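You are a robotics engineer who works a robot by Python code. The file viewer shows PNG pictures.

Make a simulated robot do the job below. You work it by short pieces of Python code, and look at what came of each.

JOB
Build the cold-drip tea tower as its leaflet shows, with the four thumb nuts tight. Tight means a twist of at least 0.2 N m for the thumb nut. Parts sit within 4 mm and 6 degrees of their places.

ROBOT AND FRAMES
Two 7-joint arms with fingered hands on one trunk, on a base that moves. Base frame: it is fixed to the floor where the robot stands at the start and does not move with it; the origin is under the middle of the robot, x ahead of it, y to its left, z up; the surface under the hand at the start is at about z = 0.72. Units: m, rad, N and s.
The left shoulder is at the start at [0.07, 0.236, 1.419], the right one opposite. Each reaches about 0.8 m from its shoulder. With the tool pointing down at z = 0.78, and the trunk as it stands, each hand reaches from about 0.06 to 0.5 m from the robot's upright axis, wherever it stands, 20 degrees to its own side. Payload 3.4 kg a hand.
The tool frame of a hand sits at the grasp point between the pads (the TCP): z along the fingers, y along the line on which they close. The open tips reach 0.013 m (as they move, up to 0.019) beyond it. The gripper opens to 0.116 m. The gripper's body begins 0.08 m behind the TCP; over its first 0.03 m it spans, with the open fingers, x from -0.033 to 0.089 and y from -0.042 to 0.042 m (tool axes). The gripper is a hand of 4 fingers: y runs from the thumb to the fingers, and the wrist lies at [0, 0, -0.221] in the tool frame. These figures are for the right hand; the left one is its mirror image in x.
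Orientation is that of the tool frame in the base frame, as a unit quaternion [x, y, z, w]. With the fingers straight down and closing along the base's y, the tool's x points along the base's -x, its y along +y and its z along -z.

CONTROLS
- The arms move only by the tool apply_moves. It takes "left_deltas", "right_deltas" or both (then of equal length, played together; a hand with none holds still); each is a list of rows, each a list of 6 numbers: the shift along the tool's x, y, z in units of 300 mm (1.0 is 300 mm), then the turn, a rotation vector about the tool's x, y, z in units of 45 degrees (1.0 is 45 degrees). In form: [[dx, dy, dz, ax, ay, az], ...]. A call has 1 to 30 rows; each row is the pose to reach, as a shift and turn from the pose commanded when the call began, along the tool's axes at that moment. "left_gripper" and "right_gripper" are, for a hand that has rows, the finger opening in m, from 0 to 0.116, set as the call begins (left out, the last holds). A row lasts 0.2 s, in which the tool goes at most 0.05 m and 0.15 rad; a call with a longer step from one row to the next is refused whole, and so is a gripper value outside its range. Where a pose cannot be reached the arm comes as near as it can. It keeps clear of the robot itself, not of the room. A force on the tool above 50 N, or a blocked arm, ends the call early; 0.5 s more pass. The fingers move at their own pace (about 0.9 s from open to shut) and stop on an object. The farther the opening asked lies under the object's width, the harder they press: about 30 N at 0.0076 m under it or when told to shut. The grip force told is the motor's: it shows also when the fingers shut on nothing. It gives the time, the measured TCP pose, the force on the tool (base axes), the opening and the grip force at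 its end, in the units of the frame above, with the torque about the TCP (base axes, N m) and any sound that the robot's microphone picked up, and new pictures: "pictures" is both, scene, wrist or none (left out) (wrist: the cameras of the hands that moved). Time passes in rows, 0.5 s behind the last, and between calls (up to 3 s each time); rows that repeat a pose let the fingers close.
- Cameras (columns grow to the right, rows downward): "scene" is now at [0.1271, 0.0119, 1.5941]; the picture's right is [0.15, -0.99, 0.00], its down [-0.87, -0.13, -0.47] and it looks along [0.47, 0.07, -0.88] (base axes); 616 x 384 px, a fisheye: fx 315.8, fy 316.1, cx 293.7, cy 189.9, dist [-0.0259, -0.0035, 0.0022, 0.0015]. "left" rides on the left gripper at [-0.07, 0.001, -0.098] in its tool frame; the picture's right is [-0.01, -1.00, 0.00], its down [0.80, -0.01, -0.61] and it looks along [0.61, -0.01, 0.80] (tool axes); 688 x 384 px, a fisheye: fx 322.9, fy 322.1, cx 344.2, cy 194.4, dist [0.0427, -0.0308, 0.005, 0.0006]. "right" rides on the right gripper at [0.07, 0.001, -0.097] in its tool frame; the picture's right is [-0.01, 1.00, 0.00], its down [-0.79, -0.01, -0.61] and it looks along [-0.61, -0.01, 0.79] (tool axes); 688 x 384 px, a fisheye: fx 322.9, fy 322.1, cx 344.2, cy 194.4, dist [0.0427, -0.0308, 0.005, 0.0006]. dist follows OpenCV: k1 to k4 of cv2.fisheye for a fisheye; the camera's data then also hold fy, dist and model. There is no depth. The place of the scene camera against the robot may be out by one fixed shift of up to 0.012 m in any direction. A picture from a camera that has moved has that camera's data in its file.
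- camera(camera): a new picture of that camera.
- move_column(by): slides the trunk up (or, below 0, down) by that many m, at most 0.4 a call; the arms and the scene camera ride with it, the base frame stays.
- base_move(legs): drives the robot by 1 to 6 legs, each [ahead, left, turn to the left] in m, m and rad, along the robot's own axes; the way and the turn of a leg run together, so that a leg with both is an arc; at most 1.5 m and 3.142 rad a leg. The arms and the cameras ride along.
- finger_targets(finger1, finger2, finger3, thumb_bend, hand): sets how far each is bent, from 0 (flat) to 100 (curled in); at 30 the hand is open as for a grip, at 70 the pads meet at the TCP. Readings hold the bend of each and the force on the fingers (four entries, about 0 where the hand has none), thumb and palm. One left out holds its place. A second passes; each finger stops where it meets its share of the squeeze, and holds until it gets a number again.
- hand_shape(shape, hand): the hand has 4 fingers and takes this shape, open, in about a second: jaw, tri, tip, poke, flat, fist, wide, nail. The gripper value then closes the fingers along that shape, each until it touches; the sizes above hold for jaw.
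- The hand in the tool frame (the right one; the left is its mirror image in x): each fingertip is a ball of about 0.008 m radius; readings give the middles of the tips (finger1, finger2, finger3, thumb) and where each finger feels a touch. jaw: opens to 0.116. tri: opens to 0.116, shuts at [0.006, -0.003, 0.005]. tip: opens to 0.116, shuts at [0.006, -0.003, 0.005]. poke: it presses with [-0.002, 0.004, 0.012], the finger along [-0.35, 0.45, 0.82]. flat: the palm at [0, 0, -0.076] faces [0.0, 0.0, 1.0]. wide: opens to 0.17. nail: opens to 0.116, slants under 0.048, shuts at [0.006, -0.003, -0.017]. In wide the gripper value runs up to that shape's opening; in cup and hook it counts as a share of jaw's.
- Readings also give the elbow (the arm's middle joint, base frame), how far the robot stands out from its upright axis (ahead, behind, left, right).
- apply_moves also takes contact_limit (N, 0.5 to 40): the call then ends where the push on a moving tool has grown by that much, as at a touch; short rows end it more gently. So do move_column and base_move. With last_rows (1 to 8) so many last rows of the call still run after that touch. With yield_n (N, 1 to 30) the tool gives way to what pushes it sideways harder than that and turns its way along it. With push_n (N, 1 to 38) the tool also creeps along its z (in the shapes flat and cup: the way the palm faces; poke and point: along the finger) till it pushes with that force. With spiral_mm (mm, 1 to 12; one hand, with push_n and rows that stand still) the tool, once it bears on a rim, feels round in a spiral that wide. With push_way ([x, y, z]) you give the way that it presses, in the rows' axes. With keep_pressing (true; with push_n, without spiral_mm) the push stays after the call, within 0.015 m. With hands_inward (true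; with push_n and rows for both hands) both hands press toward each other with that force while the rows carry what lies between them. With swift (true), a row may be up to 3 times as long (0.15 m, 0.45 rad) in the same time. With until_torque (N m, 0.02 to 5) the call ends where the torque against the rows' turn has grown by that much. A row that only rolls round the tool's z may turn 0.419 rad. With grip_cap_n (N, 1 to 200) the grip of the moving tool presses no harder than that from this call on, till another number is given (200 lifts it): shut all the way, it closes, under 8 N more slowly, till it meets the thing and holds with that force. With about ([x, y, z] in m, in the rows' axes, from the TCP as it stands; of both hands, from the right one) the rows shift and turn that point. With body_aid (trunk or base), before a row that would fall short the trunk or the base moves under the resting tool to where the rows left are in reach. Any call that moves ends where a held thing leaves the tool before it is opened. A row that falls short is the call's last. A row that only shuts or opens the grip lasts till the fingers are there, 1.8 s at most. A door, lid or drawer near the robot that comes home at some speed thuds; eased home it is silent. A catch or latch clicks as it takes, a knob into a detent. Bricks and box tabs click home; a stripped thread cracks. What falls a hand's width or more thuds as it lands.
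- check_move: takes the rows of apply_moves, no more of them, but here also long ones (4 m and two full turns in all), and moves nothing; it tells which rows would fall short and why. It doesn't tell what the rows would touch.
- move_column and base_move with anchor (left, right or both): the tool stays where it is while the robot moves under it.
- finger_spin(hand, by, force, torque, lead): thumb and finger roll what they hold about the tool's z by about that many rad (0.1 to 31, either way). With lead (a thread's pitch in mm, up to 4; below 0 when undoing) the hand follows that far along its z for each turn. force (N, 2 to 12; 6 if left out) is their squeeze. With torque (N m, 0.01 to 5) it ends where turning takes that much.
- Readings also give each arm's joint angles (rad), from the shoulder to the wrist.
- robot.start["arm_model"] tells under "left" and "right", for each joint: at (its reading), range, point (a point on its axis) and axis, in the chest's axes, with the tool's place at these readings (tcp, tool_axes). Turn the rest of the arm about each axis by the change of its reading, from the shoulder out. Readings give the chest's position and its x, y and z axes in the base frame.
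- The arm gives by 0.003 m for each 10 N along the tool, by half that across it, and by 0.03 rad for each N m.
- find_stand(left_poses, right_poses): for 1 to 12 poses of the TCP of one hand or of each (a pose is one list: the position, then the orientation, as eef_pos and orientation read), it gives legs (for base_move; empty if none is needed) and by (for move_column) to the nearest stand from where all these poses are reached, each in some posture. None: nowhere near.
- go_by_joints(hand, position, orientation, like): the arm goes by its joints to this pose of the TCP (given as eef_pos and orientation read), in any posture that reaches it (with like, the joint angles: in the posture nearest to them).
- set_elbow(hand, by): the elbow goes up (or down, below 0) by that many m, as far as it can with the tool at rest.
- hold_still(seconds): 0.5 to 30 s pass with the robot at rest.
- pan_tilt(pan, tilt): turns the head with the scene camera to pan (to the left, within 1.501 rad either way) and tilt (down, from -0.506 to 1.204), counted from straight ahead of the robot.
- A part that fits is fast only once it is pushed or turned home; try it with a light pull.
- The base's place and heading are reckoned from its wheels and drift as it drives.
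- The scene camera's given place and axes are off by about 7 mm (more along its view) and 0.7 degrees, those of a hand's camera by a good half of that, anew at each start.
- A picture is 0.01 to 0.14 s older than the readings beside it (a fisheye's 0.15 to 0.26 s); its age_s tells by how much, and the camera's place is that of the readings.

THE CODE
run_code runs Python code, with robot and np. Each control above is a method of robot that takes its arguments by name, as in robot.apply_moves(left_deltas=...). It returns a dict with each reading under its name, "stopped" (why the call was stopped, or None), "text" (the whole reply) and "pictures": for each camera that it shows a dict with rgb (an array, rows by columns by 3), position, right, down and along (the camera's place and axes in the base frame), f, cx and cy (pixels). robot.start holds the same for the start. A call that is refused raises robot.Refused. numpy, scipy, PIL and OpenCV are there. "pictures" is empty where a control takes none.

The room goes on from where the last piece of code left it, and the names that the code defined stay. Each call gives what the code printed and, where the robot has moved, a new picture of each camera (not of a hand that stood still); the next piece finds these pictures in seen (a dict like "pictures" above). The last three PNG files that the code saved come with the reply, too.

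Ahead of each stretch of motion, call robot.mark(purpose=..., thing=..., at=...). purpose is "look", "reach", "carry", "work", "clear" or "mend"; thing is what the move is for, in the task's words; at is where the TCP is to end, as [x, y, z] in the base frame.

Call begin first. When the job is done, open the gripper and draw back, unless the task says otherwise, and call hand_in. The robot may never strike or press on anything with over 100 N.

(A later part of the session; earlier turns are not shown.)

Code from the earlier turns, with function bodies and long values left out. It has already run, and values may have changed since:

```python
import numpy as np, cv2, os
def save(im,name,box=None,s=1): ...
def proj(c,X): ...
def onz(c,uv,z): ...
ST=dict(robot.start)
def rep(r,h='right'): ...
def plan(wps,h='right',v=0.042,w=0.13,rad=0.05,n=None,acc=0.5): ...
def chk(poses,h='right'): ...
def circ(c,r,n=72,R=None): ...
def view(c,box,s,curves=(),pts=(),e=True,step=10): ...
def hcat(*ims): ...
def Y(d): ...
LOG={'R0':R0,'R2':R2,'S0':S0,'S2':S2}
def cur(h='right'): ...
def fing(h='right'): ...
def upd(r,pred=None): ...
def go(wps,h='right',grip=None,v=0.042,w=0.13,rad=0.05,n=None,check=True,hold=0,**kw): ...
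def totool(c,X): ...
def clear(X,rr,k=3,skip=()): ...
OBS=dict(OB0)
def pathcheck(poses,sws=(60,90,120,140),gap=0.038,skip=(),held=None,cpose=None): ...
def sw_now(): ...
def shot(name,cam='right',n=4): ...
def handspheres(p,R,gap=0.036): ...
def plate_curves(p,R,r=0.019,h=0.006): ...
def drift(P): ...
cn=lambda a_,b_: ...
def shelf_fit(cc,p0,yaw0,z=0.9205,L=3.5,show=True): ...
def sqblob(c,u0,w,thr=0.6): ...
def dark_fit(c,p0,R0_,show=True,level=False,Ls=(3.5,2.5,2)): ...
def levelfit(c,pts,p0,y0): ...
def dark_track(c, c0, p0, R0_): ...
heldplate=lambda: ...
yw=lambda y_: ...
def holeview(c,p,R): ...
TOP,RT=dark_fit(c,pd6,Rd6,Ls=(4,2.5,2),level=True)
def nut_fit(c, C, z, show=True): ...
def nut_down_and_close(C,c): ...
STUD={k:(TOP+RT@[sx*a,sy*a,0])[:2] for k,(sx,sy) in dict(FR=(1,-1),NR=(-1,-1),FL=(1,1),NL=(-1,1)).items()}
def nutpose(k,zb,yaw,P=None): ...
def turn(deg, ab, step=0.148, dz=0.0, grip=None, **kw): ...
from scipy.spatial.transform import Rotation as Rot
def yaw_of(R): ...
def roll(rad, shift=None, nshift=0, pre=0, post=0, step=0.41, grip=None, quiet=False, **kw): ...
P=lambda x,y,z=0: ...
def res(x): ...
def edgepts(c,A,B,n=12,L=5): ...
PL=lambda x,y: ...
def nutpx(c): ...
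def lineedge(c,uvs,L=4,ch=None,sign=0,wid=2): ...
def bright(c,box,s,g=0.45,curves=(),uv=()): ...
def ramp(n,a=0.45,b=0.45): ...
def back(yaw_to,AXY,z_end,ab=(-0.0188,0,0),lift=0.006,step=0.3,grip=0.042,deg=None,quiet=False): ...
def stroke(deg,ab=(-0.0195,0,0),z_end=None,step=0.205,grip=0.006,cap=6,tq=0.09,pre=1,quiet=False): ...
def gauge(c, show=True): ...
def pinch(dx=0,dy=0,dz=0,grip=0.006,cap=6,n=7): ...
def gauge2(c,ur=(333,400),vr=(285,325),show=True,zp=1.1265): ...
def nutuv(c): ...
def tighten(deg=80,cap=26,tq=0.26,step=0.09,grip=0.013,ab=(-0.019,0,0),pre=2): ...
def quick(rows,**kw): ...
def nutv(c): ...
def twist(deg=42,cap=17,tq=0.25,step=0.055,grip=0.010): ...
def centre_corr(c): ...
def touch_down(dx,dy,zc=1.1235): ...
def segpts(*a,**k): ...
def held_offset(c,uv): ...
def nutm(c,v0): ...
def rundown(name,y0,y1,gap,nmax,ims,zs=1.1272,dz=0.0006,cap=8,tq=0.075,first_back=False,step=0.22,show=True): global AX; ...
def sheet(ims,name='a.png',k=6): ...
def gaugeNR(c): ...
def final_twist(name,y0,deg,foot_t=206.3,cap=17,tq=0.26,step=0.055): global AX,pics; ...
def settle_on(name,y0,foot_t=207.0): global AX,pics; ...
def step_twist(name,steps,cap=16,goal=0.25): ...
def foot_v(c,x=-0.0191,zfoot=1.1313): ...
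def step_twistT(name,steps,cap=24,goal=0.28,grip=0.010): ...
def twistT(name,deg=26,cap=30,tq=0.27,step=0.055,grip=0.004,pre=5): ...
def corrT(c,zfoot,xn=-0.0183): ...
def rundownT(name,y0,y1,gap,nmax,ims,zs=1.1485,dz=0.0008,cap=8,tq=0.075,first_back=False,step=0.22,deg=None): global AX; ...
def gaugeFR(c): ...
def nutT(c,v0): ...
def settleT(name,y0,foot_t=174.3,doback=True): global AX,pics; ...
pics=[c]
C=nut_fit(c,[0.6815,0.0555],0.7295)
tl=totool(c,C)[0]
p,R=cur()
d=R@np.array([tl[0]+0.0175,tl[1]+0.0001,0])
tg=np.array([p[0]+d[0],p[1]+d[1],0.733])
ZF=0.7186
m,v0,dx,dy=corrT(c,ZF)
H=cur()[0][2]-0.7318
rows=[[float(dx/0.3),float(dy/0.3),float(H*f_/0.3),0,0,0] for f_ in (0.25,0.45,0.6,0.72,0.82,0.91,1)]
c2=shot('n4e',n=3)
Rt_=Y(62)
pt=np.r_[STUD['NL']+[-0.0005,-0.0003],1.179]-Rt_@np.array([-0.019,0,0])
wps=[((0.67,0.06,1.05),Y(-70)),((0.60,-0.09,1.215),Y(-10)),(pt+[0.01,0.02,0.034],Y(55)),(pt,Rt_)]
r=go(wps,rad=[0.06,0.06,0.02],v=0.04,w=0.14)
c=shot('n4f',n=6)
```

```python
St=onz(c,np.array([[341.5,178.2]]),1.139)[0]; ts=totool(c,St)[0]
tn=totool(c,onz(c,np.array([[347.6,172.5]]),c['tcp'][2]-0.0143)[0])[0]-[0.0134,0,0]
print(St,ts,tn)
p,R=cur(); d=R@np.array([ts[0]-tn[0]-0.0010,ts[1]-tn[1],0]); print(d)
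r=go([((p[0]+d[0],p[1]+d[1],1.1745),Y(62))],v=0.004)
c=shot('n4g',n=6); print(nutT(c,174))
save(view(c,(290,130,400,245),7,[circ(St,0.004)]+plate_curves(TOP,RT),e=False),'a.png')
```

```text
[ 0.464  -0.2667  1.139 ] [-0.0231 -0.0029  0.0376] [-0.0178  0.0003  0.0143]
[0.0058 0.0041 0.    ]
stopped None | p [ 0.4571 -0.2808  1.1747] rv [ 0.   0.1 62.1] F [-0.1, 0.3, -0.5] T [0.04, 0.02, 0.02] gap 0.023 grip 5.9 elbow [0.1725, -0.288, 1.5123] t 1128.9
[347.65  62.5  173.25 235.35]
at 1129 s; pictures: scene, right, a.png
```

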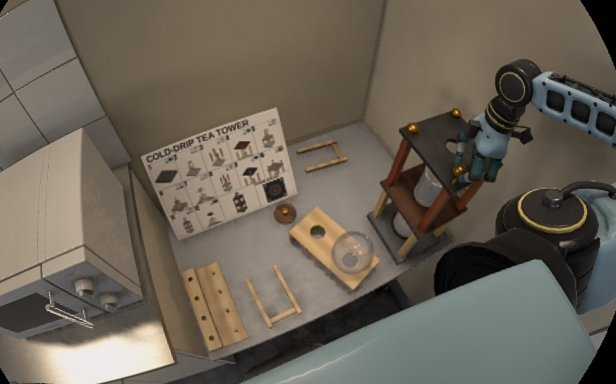

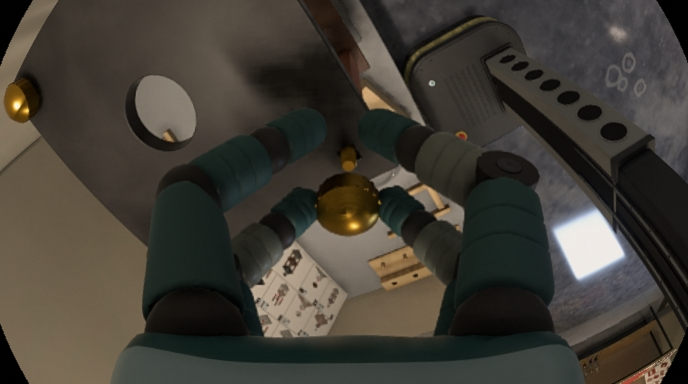

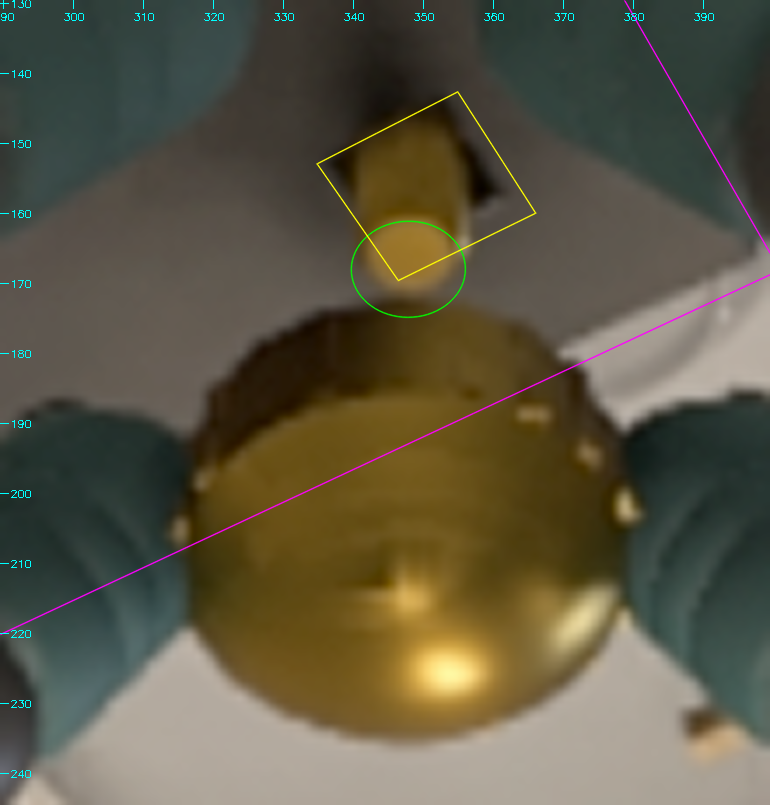

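```python
St=onz(c,np.array([[348.0,165.7]]),1.139)[0]; ts=totool(c,St)[0]
tn=totool(c,onz(c,np.array([[347.6,172.8]]),c['tcp'][2]-0.0143)[0])[0]-[0.0134,0,0]
print(St,ts,tn)
p,R=cur(); d=R@np.array([ts[0]-tn[0]-0.0012,ts[1]-tn[1],0]); print(d)
assert np.linalg.norm(d)<0.003
r=go([((p[0]+d[0],p[1]+d[1],1.166),R),((p[0]+d[0],p[1]+d[1],1.1475),R)],v=0.004,rad=0.003,contact_limit=2.0)
ST['right_touch']=r.get('right_touch'); fing()
c=shot('n4h',n=5); print(nutT(c,175))
save(bright(c,(260,130,440,270),5.5,curves=plate_curves(TOP,RT)),'a.png')
rows=[[0,0,0,0,0,a/45] for a in np.linspace(10,305,30)]
p,R=cur(); poses=[(p+R@np.array([-0.019,0,0])-(R@Rot.from_rotvec([0,0,np.radians(a)]).as_matrix())@np.array([-0.019,0,0]),R@Rot.from_rotvec([0,0,np.radians(a)]).as_matrix()) for a in np.linspace(10,305,30)]
print(chk(poses))
```

```text
[ 0.4633 -0.2678  1.139 ] [-0.0144  0.0005  0.0357] [-0.0179  0.0003  0.0143]
[-0.0013 -0.0019  0.    ]
stopped stopped in row 9 (right hand): the force on the tool changed by as much as was asked; the commanded pose now lies on the row's line, as far along as the tool got | p [ 0.4564 -0.2812  1.1493] rv [ 0.1  0.2 62.3] F [-1.3, 1.0, 1.8] T [0.02, -0.04, 0.01] gap 0.0231 grip 6.3 elbow [0.184, -0.2949, 1.5086] t 1134.5
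{'right_finger_gap': 0.0231, 'right_shape': 'tri', 'right_bend': [68.0, 62.0, 63.0, 63.0], 'right_finger forces': [0.0, 5.6, 4.9, 0.0, 0.0, 0.1], 'right_fingertips': [[0.0192, 0.0125, 0.002], [-0.0197, 0.0194, 0.004], [-0.0189, -0.019, 0.004], [0.0193, -0.015, 0.002]], 'right_touch': [None, [-0.019, 0.0129, 0.0043], [-0.0193, -0.013, 0.0042], None]}
[347.975  62.85  173.4   236.5  ]
right hand would fall short: row 18, 19, 20, 21, 22, 23, 24, 25, 26, 27, 28, 29, 30 (row 18: joint 7 at its end (1 is at the shoulder); short by 0.002 m and 2.409 rad; another posture of the arm reaches the last pose; with body_aid the robot looks for a place from which the rows are in reach)
at 1136 s; pictures: scene, right, a.png
```

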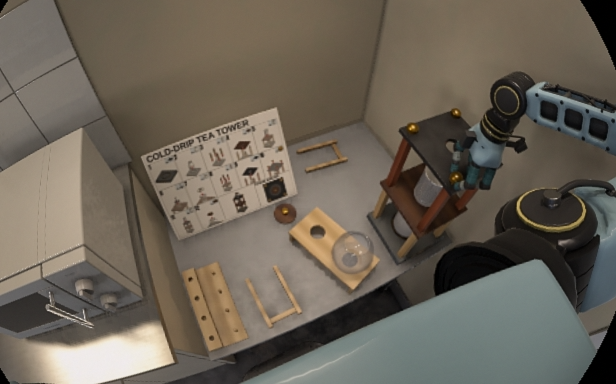

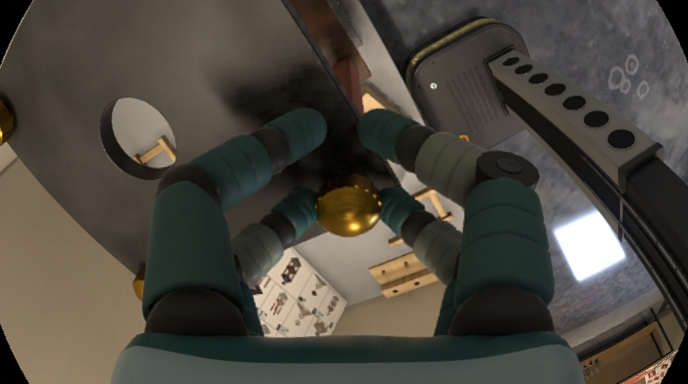

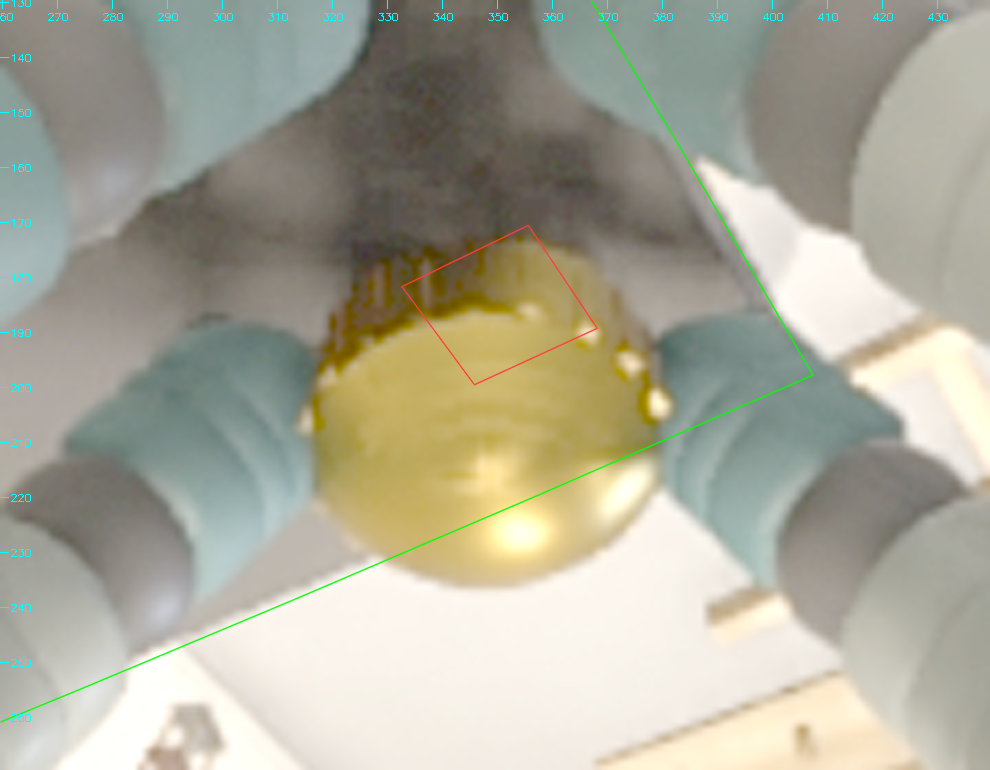

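```python
rows=[]
for a in np.linspace(10,305,30):
    Ra=Rot.from_rotvec([0,0,np.radians(a)]).as_matrix(); ab=np.array([-0.019,0,0]); rows.append([float(v) for v in np.r_[(ab-Ra@ab)/0.3,0,0,a/45]])
t=robot.check_move(right_deltas=rows)['text'].split('\n')[0]; print(t)
assert 'fall short' not in t
robot.mark(purpose='work',thing='thumb nut',at=[0.484,-0.265,1.149])
r=turn(245,[-0.019,0.0003,0],push_n=1.5,until_torque=0.1)
p,R=cur(); AX=(p+R@np.array([-0.019,0.0003,0]))[:2]; ST['right_touch']=r.get('right_touch'); fing(); sw_now()
c=shot('n4i',n=3); print(nutT(c,176))
save(view(c,(280,140,420,260),4.5,[],e=False),'a.png')
```

```text
every row is in reach
turn 245 ->  | axis [ 0.4652 -0.2651  1.1488] yaw -183 q7 1.852 F [-0.4, -0.4, 1.3] T [-0.01, 0.01, 0.07] ff [0.0, 5.4, 4.9] t 1144.3 
{'right_finger_gap': 0.0236, 'right_shape': 'tri', 'right_bend': [68.0, 63.0, 63.0, 63.0], 'right_finger forces': [0.0, 5.4, 4.9, 0.0, 0.0, 0.0], 'right_fingertips': [[0.0192, 0.0125, 0.002], [-0.0197, 0.0194, 0.004], [-0.0189, -0.019, 0.004], [0.0193, -0.015, 0.002]], 'right_touch': [None, [-0.0198, 0.0127, 0.0033], [-0.0184, -0.0131, 0.0038], None]}
swivel 122 d 0.316 arm wall 0.137 redNL 0.192 top 0.204 [0.627, 2.126, -1.098, 2.192, 1.742, -1.012, 1.852]
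[346.8   64.2  174.85 237.95]
at 1145 s; pictures: scene, right, a.png
```

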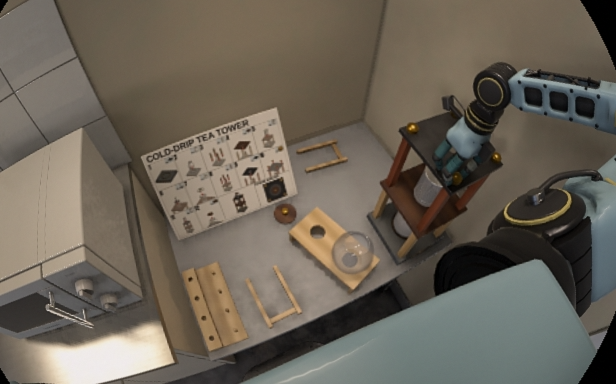

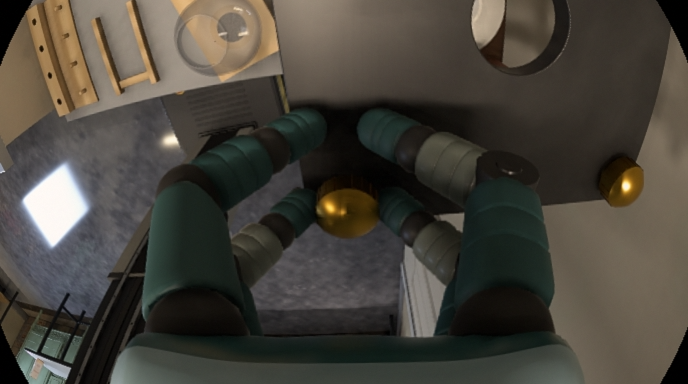

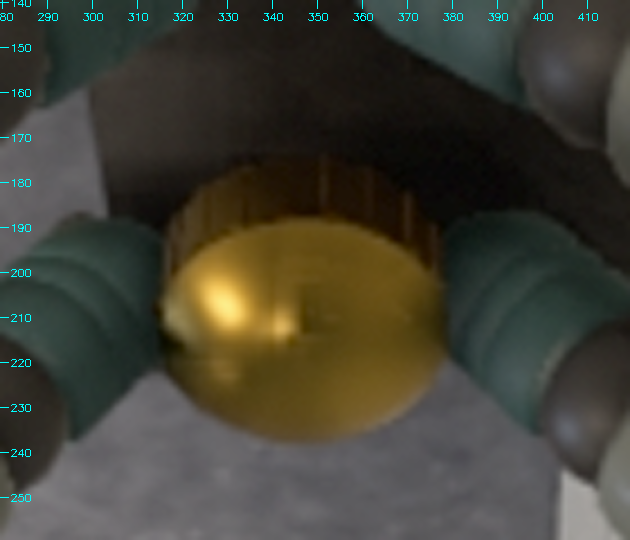

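```python
r=turn(50,[-0.019,0.0003,0],dz=0.0002,until_torque=0.09)
AX=np.array([0.4645,-0.2655])
ims=[]; gap,st=rundownT('n4j',68,-233,0.0033,2,ims,zs=1.1482,dz=0.0012,cap=8,first_back=True,step=0.2); print(gap,st,AX); sheet(ims); sw_now()
```

```text
turn 50 ->  | axis [ 0.4657 -0.2646  1.1485] yaw -233 q7 2.649 F [-0.5, -0.7, 2.2] T [0.06, 0.04, 0.04] ff [0.0, 5.5, 4.8] t 1148.6 
u 345.3 w 65.1 foot 177.2 far 239.9 z 1.1473 | dx -0.0008 dy -0.0006 gap 0.0033 | 301 deg  ff [0.0, 7.7, 8.0, 0.1, 0.0] F [-0.1, 0.4, 0.1] Tz 0.02 off 0.0005 z 1.1470
u 348.4 w 64.6 foot 168.4 far 232.3 z 1.1496 | dx 0.0014 dy 0.0007 gap 0.0023 | 301 deg  ff [0.1, 7.5, 7.0, 0.0, 0.1] F [-0.7, -0.5, -0.2] Tz 0.03 off 0.0013 z 1.1463
0.0012114077053029747 None [ 0.4641 -0.2652]
swivel 124 d 0.321 arm wall 0.140 redNL 0.189 top 0.201 [0.642, 2.154, -1.148, 2.171, 1.763, -0.986, 2.656]
at 1173 s; pictures: scene, right, a.png
```

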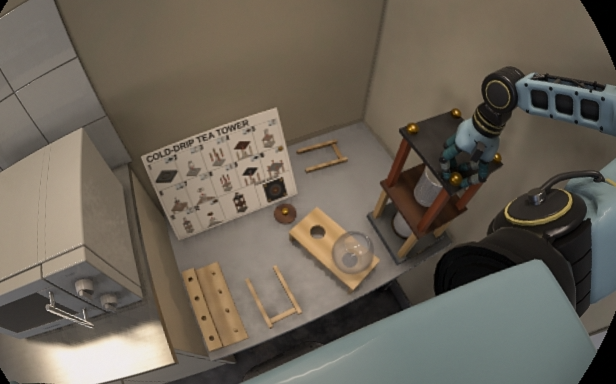

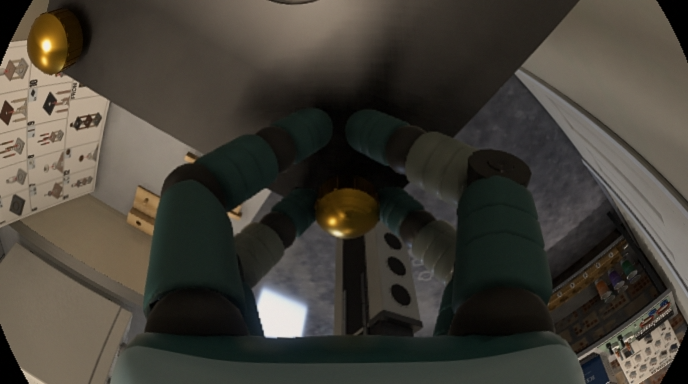

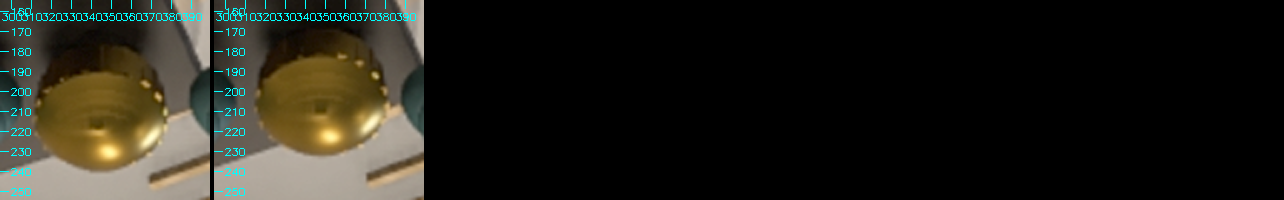

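```python
ims=[]; gap,st=rundownT('n4k',68,-233,0.0019,2,ims,zs=1.1478,dz=0.0008,cap=8,tq=0.07,first_back=True,step=0.2); print(gap,st,AX); sheet(ims)
```

```text
u 348.7 w 64.8 foot 173.1 far 235.3 z 1.1487 | dx -0.0004 dy 0.0008 gap 0.0019 | 300 deg  ff [0.1, 7.1, 6.8, 0.0, 0.1] F [-0.6, -0.5, -0.6] Tz 0.04 off 0.0004 z 1.1454
u 348.0 w 63.2 foot 170.0 far 232.9 z 1.1488 | dx 0.0003 dy 0.0005 gap 0.0009 | 299 deg d): the torque grew by the amoun ff [0.1, 7.3, 7.2, 0.1, 0.1] F [0.5, -1.0, 0.4] Tz 0.1 off 0.0006 z 1.1467
-0.00018136859427558502 True [ 0.4642 -0.2655]
at 1199 s; pictures: scene, a.png
```

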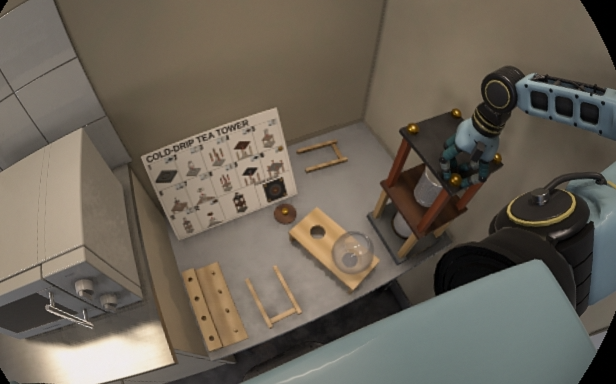

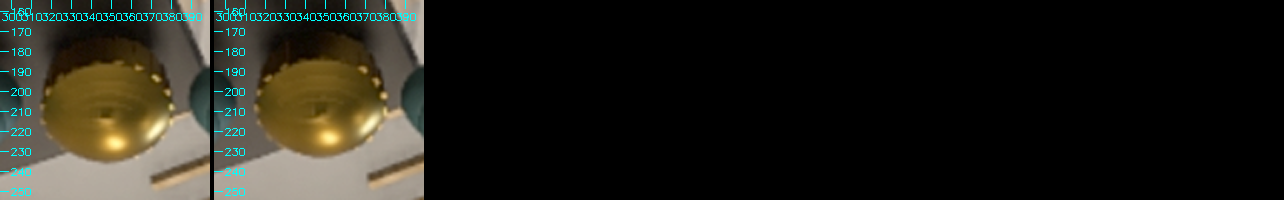

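```python
import inspect
robot.mark(purpose="work",thing="near-left thumb nut",at=[0.464,-0.2655,1.146])
dx,dy=settleT('NLs1',-197)
print(dx,dy,cur()[0],yaw_of(cur()[1]),ST['right_finger forces'],ST['right_joint angles'])
sheet([bright(c_,(288,145,408,260),3.4,g=0.6) for c_ in pics],k=3)
```

```text
back 35  | axis [ 0.4651 -0.2659  1.1488] yaw -197 q7 2.075 F [0.6, 0.0, 0.6] ff [0.0, 0.1, 0.0, 0.0, 0.0, 0.0] t 1200.9 
[345.8  65.8 172.  233.6] v0 169.4 dx -0.0012 dy -0.0004 z 1.1488
stopped None | p [ 0.4812 -0.2709  1.1448] rv [  0.1   0.  163.1] F [-0.2, 0.0, 2.9] T [0.01, -0.04, 0.0] gap 0.0356 grip 0.2 elbow [0.2166, -0.2985, 1.5199] t 1202.4
[0.0, 0.0, 0.0, 0.1, 0.1, 0.1]
[347.1  68.5 171.4 235.2] dx 0.0013 dy 0.0001 z 1.1448
0.0013000000000000197 0.00012300000000000467 [ 0.4812 -0.2709  1.1448] -196.94263797269122 [0.0, 0.0, 0.0, 0.1, 0.1, 0.1] [0.717, 2.108, -1.173, 2.18, 1.712, -1.045, 2.082]
at 1202 s; pictures: scene, right, a.png
```

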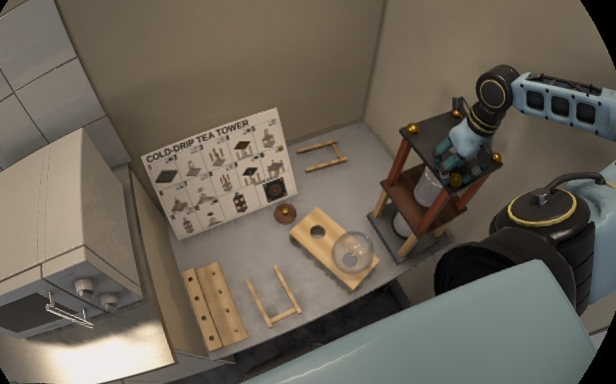

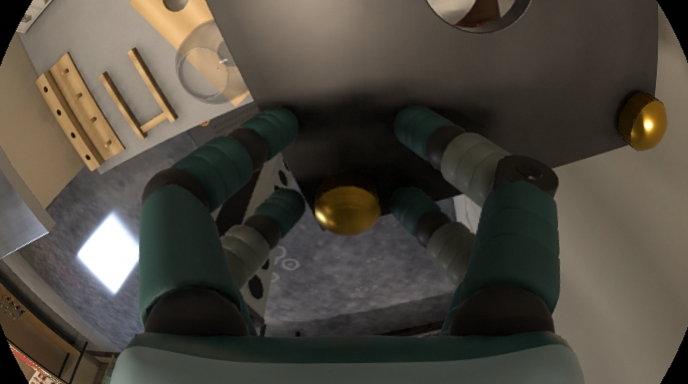

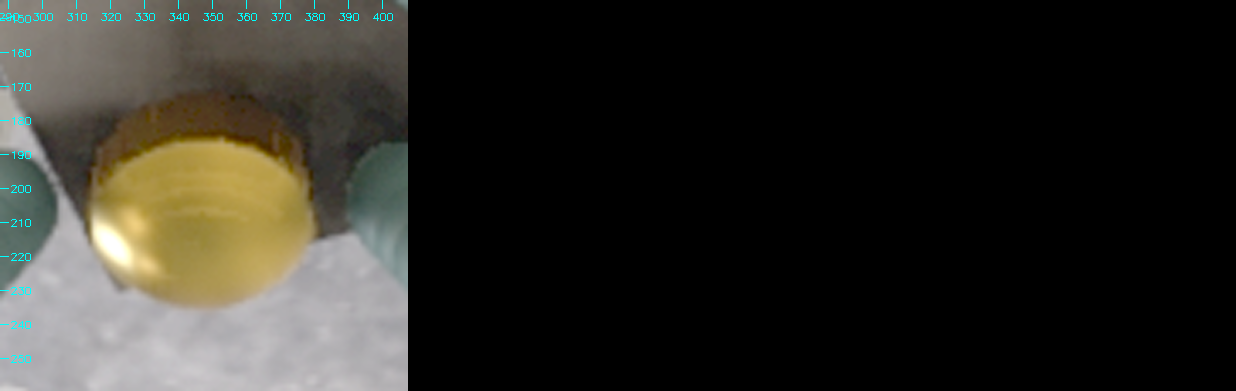

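```python
r=upd(robot.apply_moves(right_deltas=[[float(0.0013/0.3),float(0.0001/0.3),float(-0.0007/0.3),0,0,0]])); rep(r); print(ST['right_finger forces'])
c=shot('NLs1b2',n=5); m=nutT(c,174); print(np.round(m,1),(m[2]+m[3]-62.6)/2); pics=[c]
sheet([bright(c_,(288,145,408,260),3.4,g=0.6) for c_ in pics],k=3)
```

```text
stopped None | p [ 0.4834 -0.2705  1.1453] rv [  0.2   0.  163.1] F [0.2, -0.4, 2.4] T [-0.05, -0.04, 0.03] gap 0.0357 grip 0.2 elbow [0.2182, -0.2984, 1.5171] t 1203.0
[0.0, 0.1, 0.0, 0.1, 0.0, 0.0]
[347.   67.7 173.4 236.6] 173.64999999999998
at 1203 s; pictures: scene, a.png
```

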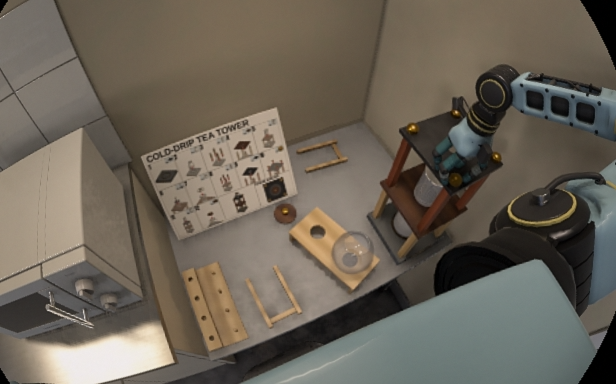

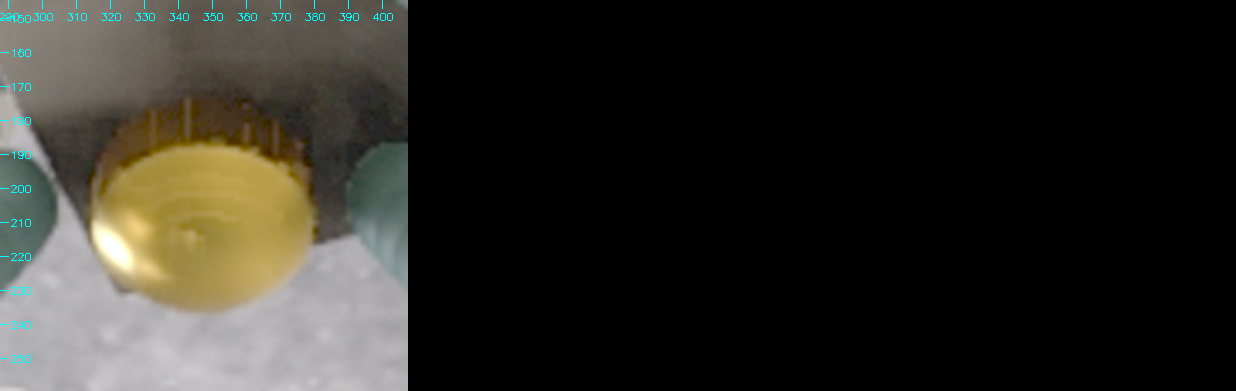

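```python
stp=twistT('NLt1',deg=36,step=0.06,tq=0.27); print(stp)
```

```text
t 1206.7  yaw -233.5 Tnut 0.01 F [-0.2  1.   7.2] grip 0.2 ff [0.0, 3.3, 2.8, 0.1, 0.1, 0.0] off 0.0004 dz -0.0009 tips [-0.0192, 0.0164, 0.0069] [-0.0189, -0.0165, 0.0065] 
None [0.02, 0.04, 0.0]
stopped None | p [ 0.4768 -0.2817  1.1457] rv [  0.2   0.1 126.4] F [1.2, -0.5, 0.3] T [-0.02, 0.0, 0.05] gap 0.039 grip 0.1 elbow [0.2157, -0.2963, 1.5268] t 1207.6
[0.0, 0.0, 0.0, 0.0, 0.0, 0.0]
None
at 1208 s; pictures: scene, right, a.png
```

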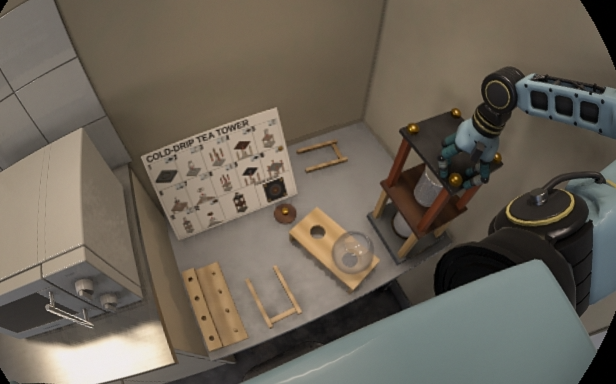

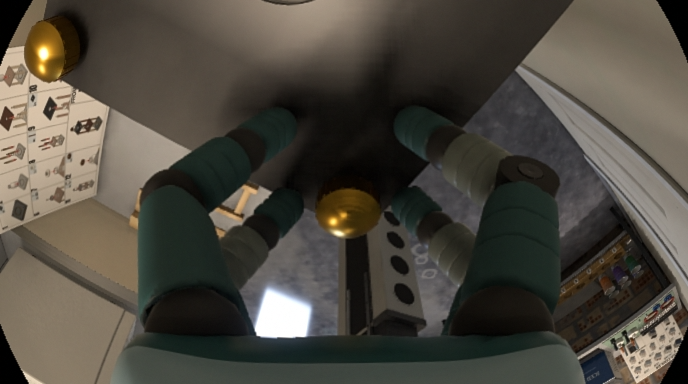

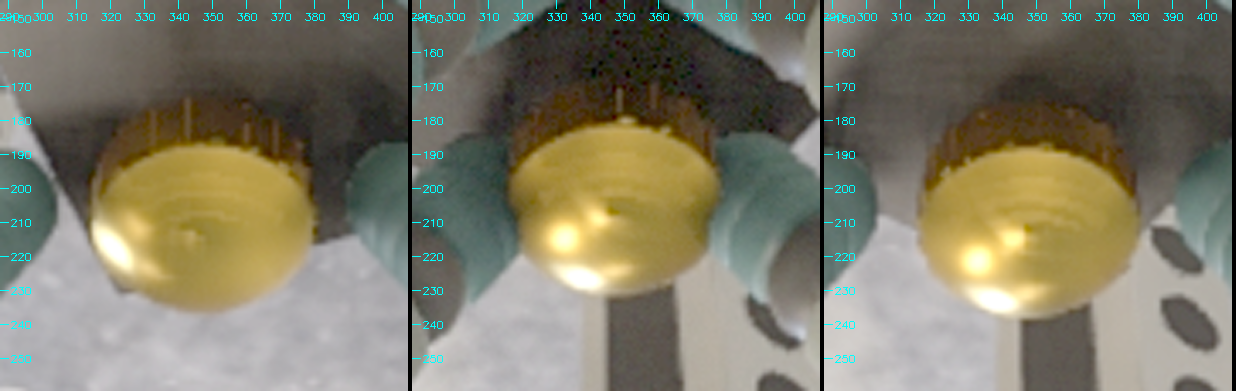

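```python
c=shot('NLs2a',n=5); m=nutT(c,174); p,R=cur(); print(np.round(m,1),(m[2]+m[3]-62.6)/2,p,(p+R@np.array([-0.019,0,0])))
AX=(p+R@np.array([-0.019,(m[0]-346.8)*0.00041,0]))[:2]
r=back(-197,AX,1.1460,ab=(-0.019,0,0),lift=0.001,step=0.2,grip=0.036)
c=shot('NLs2b',n=5); m=nutT(c,174); p,R=cur(); print(np.round(m,1),(m[2]+m[3]-62.6)/2,p); pics=[c]
sheet([bright(c_,(288,145,408,260),3.4,g=0.6) for c_ in pics],k=3)
```

```text
[347.9  65.4 174.8 232.8] 172.5 [ 0.4768 -0.2817  1.1457] [ 0.4655 -0.2665  1.1457]
back 37  | axis [ 0.465  -0.2667  1.1474] yaw -197 q7 2.089 F [0.3, -0.4, 0.2] ff [0.0, 0.0, 0.0, 0.0, 0.0, 0.0] t 1209.4 
[345.5  66.1 174.1 236.4] 173.95 [ 0.4831 -0.2724  1.1473]
at 1209 s; pictures: scene, right, a.png
```

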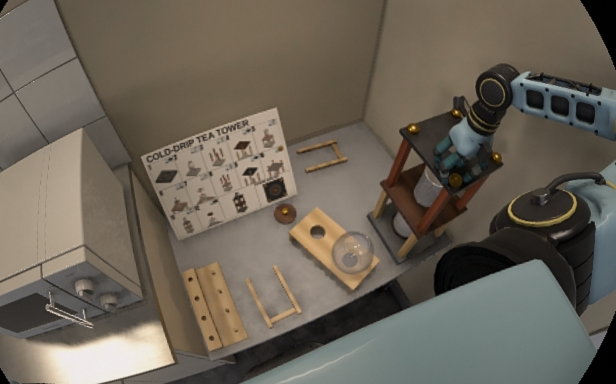

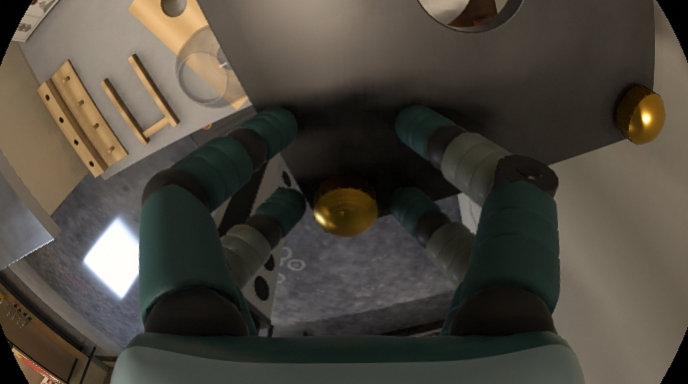

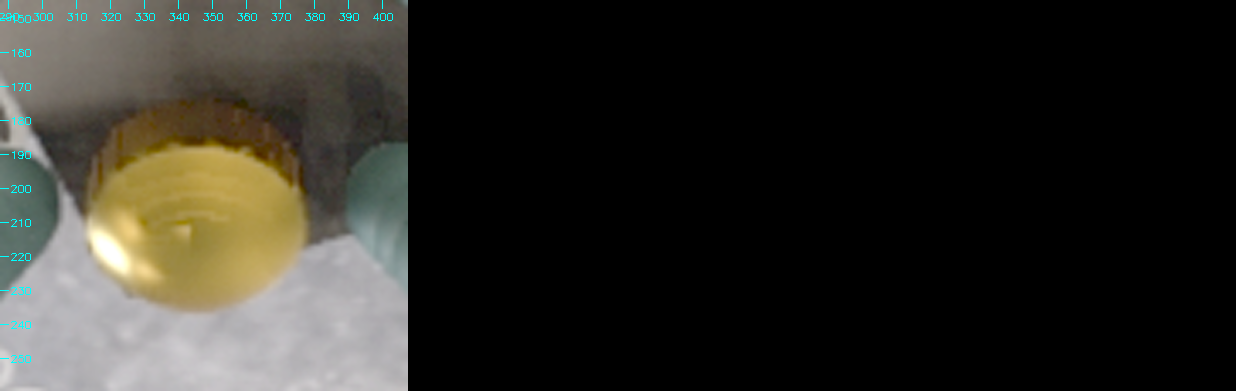

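```python
r=upd(robot.apply_moves(right_deltas=[[float(-0.0010/0.3),float(-0.0005/0.3),float(0.0011/0.3),0,0,0]])); rep(r); print(ST['right_finger forces'])
c=shot('NLs2c',n=5); m=nutT(c,174); print(np.round(m,1),(m[2]+m[3]-62.6)/2,foot_v(c,-0.0183)); pics=[c]
sheet([bright(c_,(288,145,408,260),3.4,g=0.6) for c_ in pics],k=3)
```

```text
stopped None | p [ 0.4821 -0.2704  1.1459] rv [  0.4   0.3 162.7] F [0.0, -1.3, 1.3] T [0.0, -0.03, -0.03] gap 0.0353 grip 0.0 elbow [0.2183, -0.3035, 1.5155] t 1210.0
[0.0, 0.0, 0.0, 0.0, 0.0, 0.1]
[346.9  67.  174.2 236.8] 174.14999999999998 [346.7665 173.0476]
at 1210 s; pictures: scene, a.png
```

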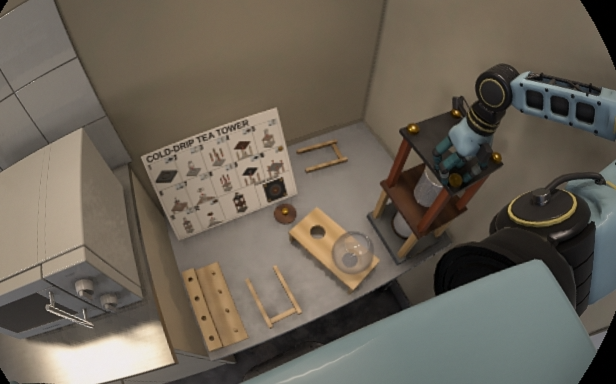

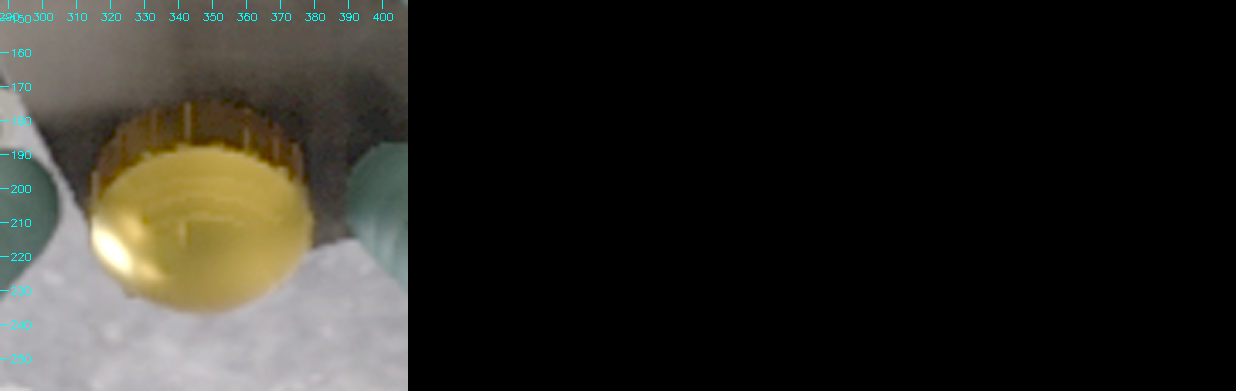

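```python
stp=twistT('NLt2',deg=36,step=0.06,tq=0.27); print(stp)
```

```text
t 1213.7 stopped in row 13 (right hand): the torque grew by the amoun yaw -218.3 Tnut 0.24 F [ 0.4  0.9 -1.2] grip 28.2 ff [0.0, 24.7, 25.6, 0.1, 0.0, 0.1] off 0.0003 dz 0.0005 tips [-0.0183, 0.0158, 0.0031] [-0.0186, -0.0147, 0.0038] 
stopped in row 13 (right hand): the torque grew by the amount asked; the commanded pose is now the measured one [0.02, -0.01, 0.22]
stopped None | p [ 0.4781 -0.2775  1.1473] rv [  0.3   0.2 141.6] F [-0.3, 0.0, 0.7] T [-0.01, 0.0, -0.01] gap 0.0385 grip 0.0 elbow [0.2145, -0.2981, 1.5229] t 1214.8
[0.0, 0.1, 0.0, 0.0, 0.0, 0.1]
stopped in row 13 (right hand): the torque grew by the amount asked; the commanded pose is now the measured one
at 1215 s; pictures: scene, right, a.png
```

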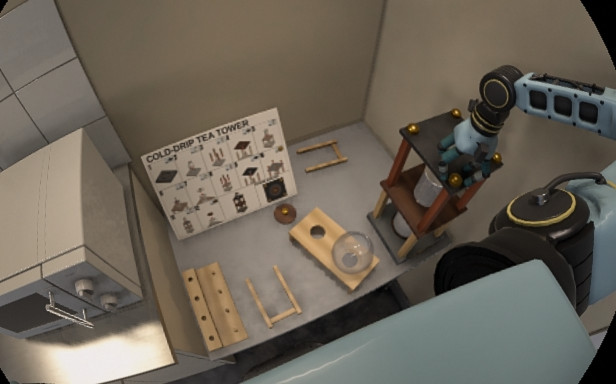

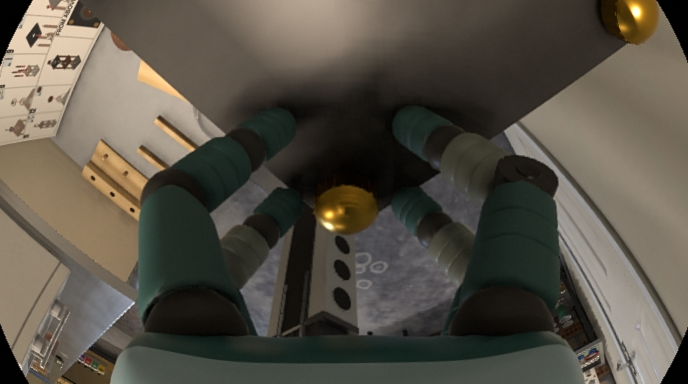

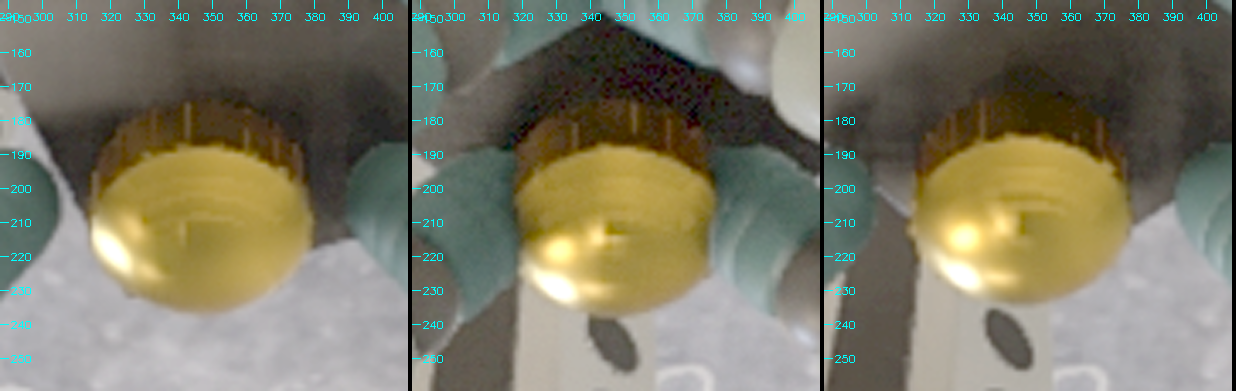

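```python
def best(X,k=12,marg=40,maxang=55):
    out=[]
    for n,c in LOG.items():
        try:
            d=np.array(X)-c['position']; 
            ang=np.degrees(np.arccos(d@np.array(c['along'])/np.linalg.norm(d)))
            u=proj(c,X)[0]
            if ang<maxang and marg<u[0]<c['rgb'].shape[1]-marg and marg<u[1]<c['rgb'].shape[0]-marg-30: out.append((round(float(np.linalg.norm(d)),3),n,u.round(0).tolist()))
        except Exception as e: pass
    return sorted(out)[:k]
print('bulb'); [print(x) for x in best([0.50,-0.107,0.85],30)]
print('leaf'); [print(x) for x in best([0.83,0.05,0.82],14)]
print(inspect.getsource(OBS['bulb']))
```

```text
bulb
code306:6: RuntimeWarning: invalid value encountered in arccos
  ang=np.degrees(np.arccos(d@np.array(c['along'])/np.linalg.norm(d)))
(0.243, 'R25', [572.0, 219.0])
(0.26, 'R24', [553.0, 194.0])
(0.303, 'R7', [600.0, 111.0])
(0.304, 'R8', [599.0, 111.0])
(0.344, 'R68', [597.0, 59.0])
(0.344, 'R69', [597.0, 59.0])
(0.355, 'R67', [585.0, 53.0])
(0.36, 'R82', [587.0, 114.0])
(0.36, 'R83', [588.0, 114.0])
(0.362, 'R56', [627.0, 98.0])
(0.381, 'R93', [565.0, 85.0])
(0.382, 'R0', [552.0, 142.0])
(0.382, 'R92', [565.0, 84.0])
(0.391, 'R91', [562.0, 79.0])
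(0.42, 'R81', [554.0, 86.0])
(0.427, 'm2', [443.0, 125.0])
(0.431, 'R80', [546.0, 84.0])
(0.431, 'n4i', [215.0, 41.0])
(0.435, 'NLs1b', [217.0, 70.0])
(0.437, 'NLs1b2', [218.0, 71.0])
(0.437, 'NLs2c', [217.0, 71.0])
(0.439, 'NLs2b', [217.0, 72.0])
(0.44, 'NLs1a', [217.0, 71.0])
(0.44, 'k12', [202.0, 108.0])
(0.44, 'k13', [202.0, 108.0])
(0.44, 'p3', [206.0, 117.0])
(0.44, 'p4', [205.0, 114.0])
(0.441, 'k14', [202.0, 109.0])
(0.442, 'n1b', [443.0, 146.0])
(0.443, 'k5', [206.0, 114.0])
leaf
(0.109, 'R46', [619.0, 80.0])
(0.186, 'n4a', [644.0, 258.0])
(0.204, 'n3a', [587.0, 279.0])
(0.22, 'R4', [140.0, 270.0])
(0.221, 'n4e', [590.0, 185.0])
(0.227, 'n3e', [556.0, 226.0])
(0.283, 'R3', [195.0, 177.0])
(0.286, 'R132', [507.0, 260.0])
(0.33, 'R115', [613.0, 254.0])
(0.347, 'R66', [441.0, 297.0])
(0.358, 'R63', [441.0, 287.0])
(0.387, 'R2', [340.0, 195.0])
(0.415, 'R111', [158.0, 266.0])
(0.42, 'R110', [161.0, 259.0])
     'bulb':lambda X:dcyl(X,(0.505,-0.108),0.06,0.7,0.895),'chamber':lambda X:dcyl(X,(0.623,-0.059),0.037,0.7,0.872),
at 1215 s; pictures: none, as the robot has not moved
```

```python
def crop(n,u,h=90,s=3,e=True):
    c=LOG[n]; return view(c,(u[0]-h,u[1]-h,u[0]+h,u[1]+h),s,e=e,step=20)
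sheet([crop('R25',(572,219),110,2.6),crop('R24',(553,194),110,2.6),crop('R7',(600,111),85,3.3),crop('R0',(552,142),70,4)],k=2)
save(cv2.resize(LOG['R3']['rgb'],None,fx=2,fy=2,interpolation=cv2.INTER_CUBIC),'b.png')
save(cv2.resize(LOG['R2']['rgb'][90:300,200:500],None,fx=4.5,fy=4.5,interpolation=cv2.INTER_CUBIC),'c.png')
```

```text
Traceback (most recent call last):
  File "code307", line 3, in <module>
    sheet([crop('R25',(572,219),110,2.6),crop('R24',(553,194),110,2.6),crop('R7',(600,111),85,3.3),crop('R0',(552,142),70,4)],k=2)
    ~~~~~^^^^^^^^^^^^^^^^^^^^^^^^^^^^^^^^^^^^^^^^^^^^^^^^^^^^^^^^^^^^^^^^^^^^^^^^^^^^^^^^^^^^^^^^^^^^^^^^^^^^^^^^^^^^^^^^^^^^^^^^^
  File "code260", line 34, in sheet
    save(np.vstack([hcat(*ims[i:i+k]) for i in range(0,len(ims),k)]),name)
         ~~~~~~~~~^^^^^^^^^^^^^^^^^^^^^^^^^^^^^^^^^^^^^^^^^^^^^^^^^^
ValueError: all the input array dimensions except for the concatenation axis must match exactly, but along dimension 1, the array at index 0 has size 1152 and the array at index 1 has size 1129
at 1215 s; pictures: none, as the robot has not moved
```

```python
def vcat(*ims):
    W=max(i.shape[1] for i in ims)
    return np.vstack([np.pad(i,((0,4),(0,W-i.shape[1]),(0,0))) for i in ims])
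save(vcat(hcat(crop('R25',(572,219),110,2.6),crop('R24',(553,194),110,2.6)),hcat(crop('R7',(600,111),85,3.3),crop('R0',(552,142),70,4))),'a.png')
save(cv2.resize(LOG['R3']['rgb'],None,fx=2,fy=2,interpolation=cv2.INTER_CUBIC),'b.png')
save(cv2.resize(LOG['R2']['rgb'][90:300,200:500],None,fx=4.5,fy=4.5,interpolation=cv2.INTER_CUBIC),'c.png')
```

```text
at 1215 s; pictures: a.png, b.png, c.png
```

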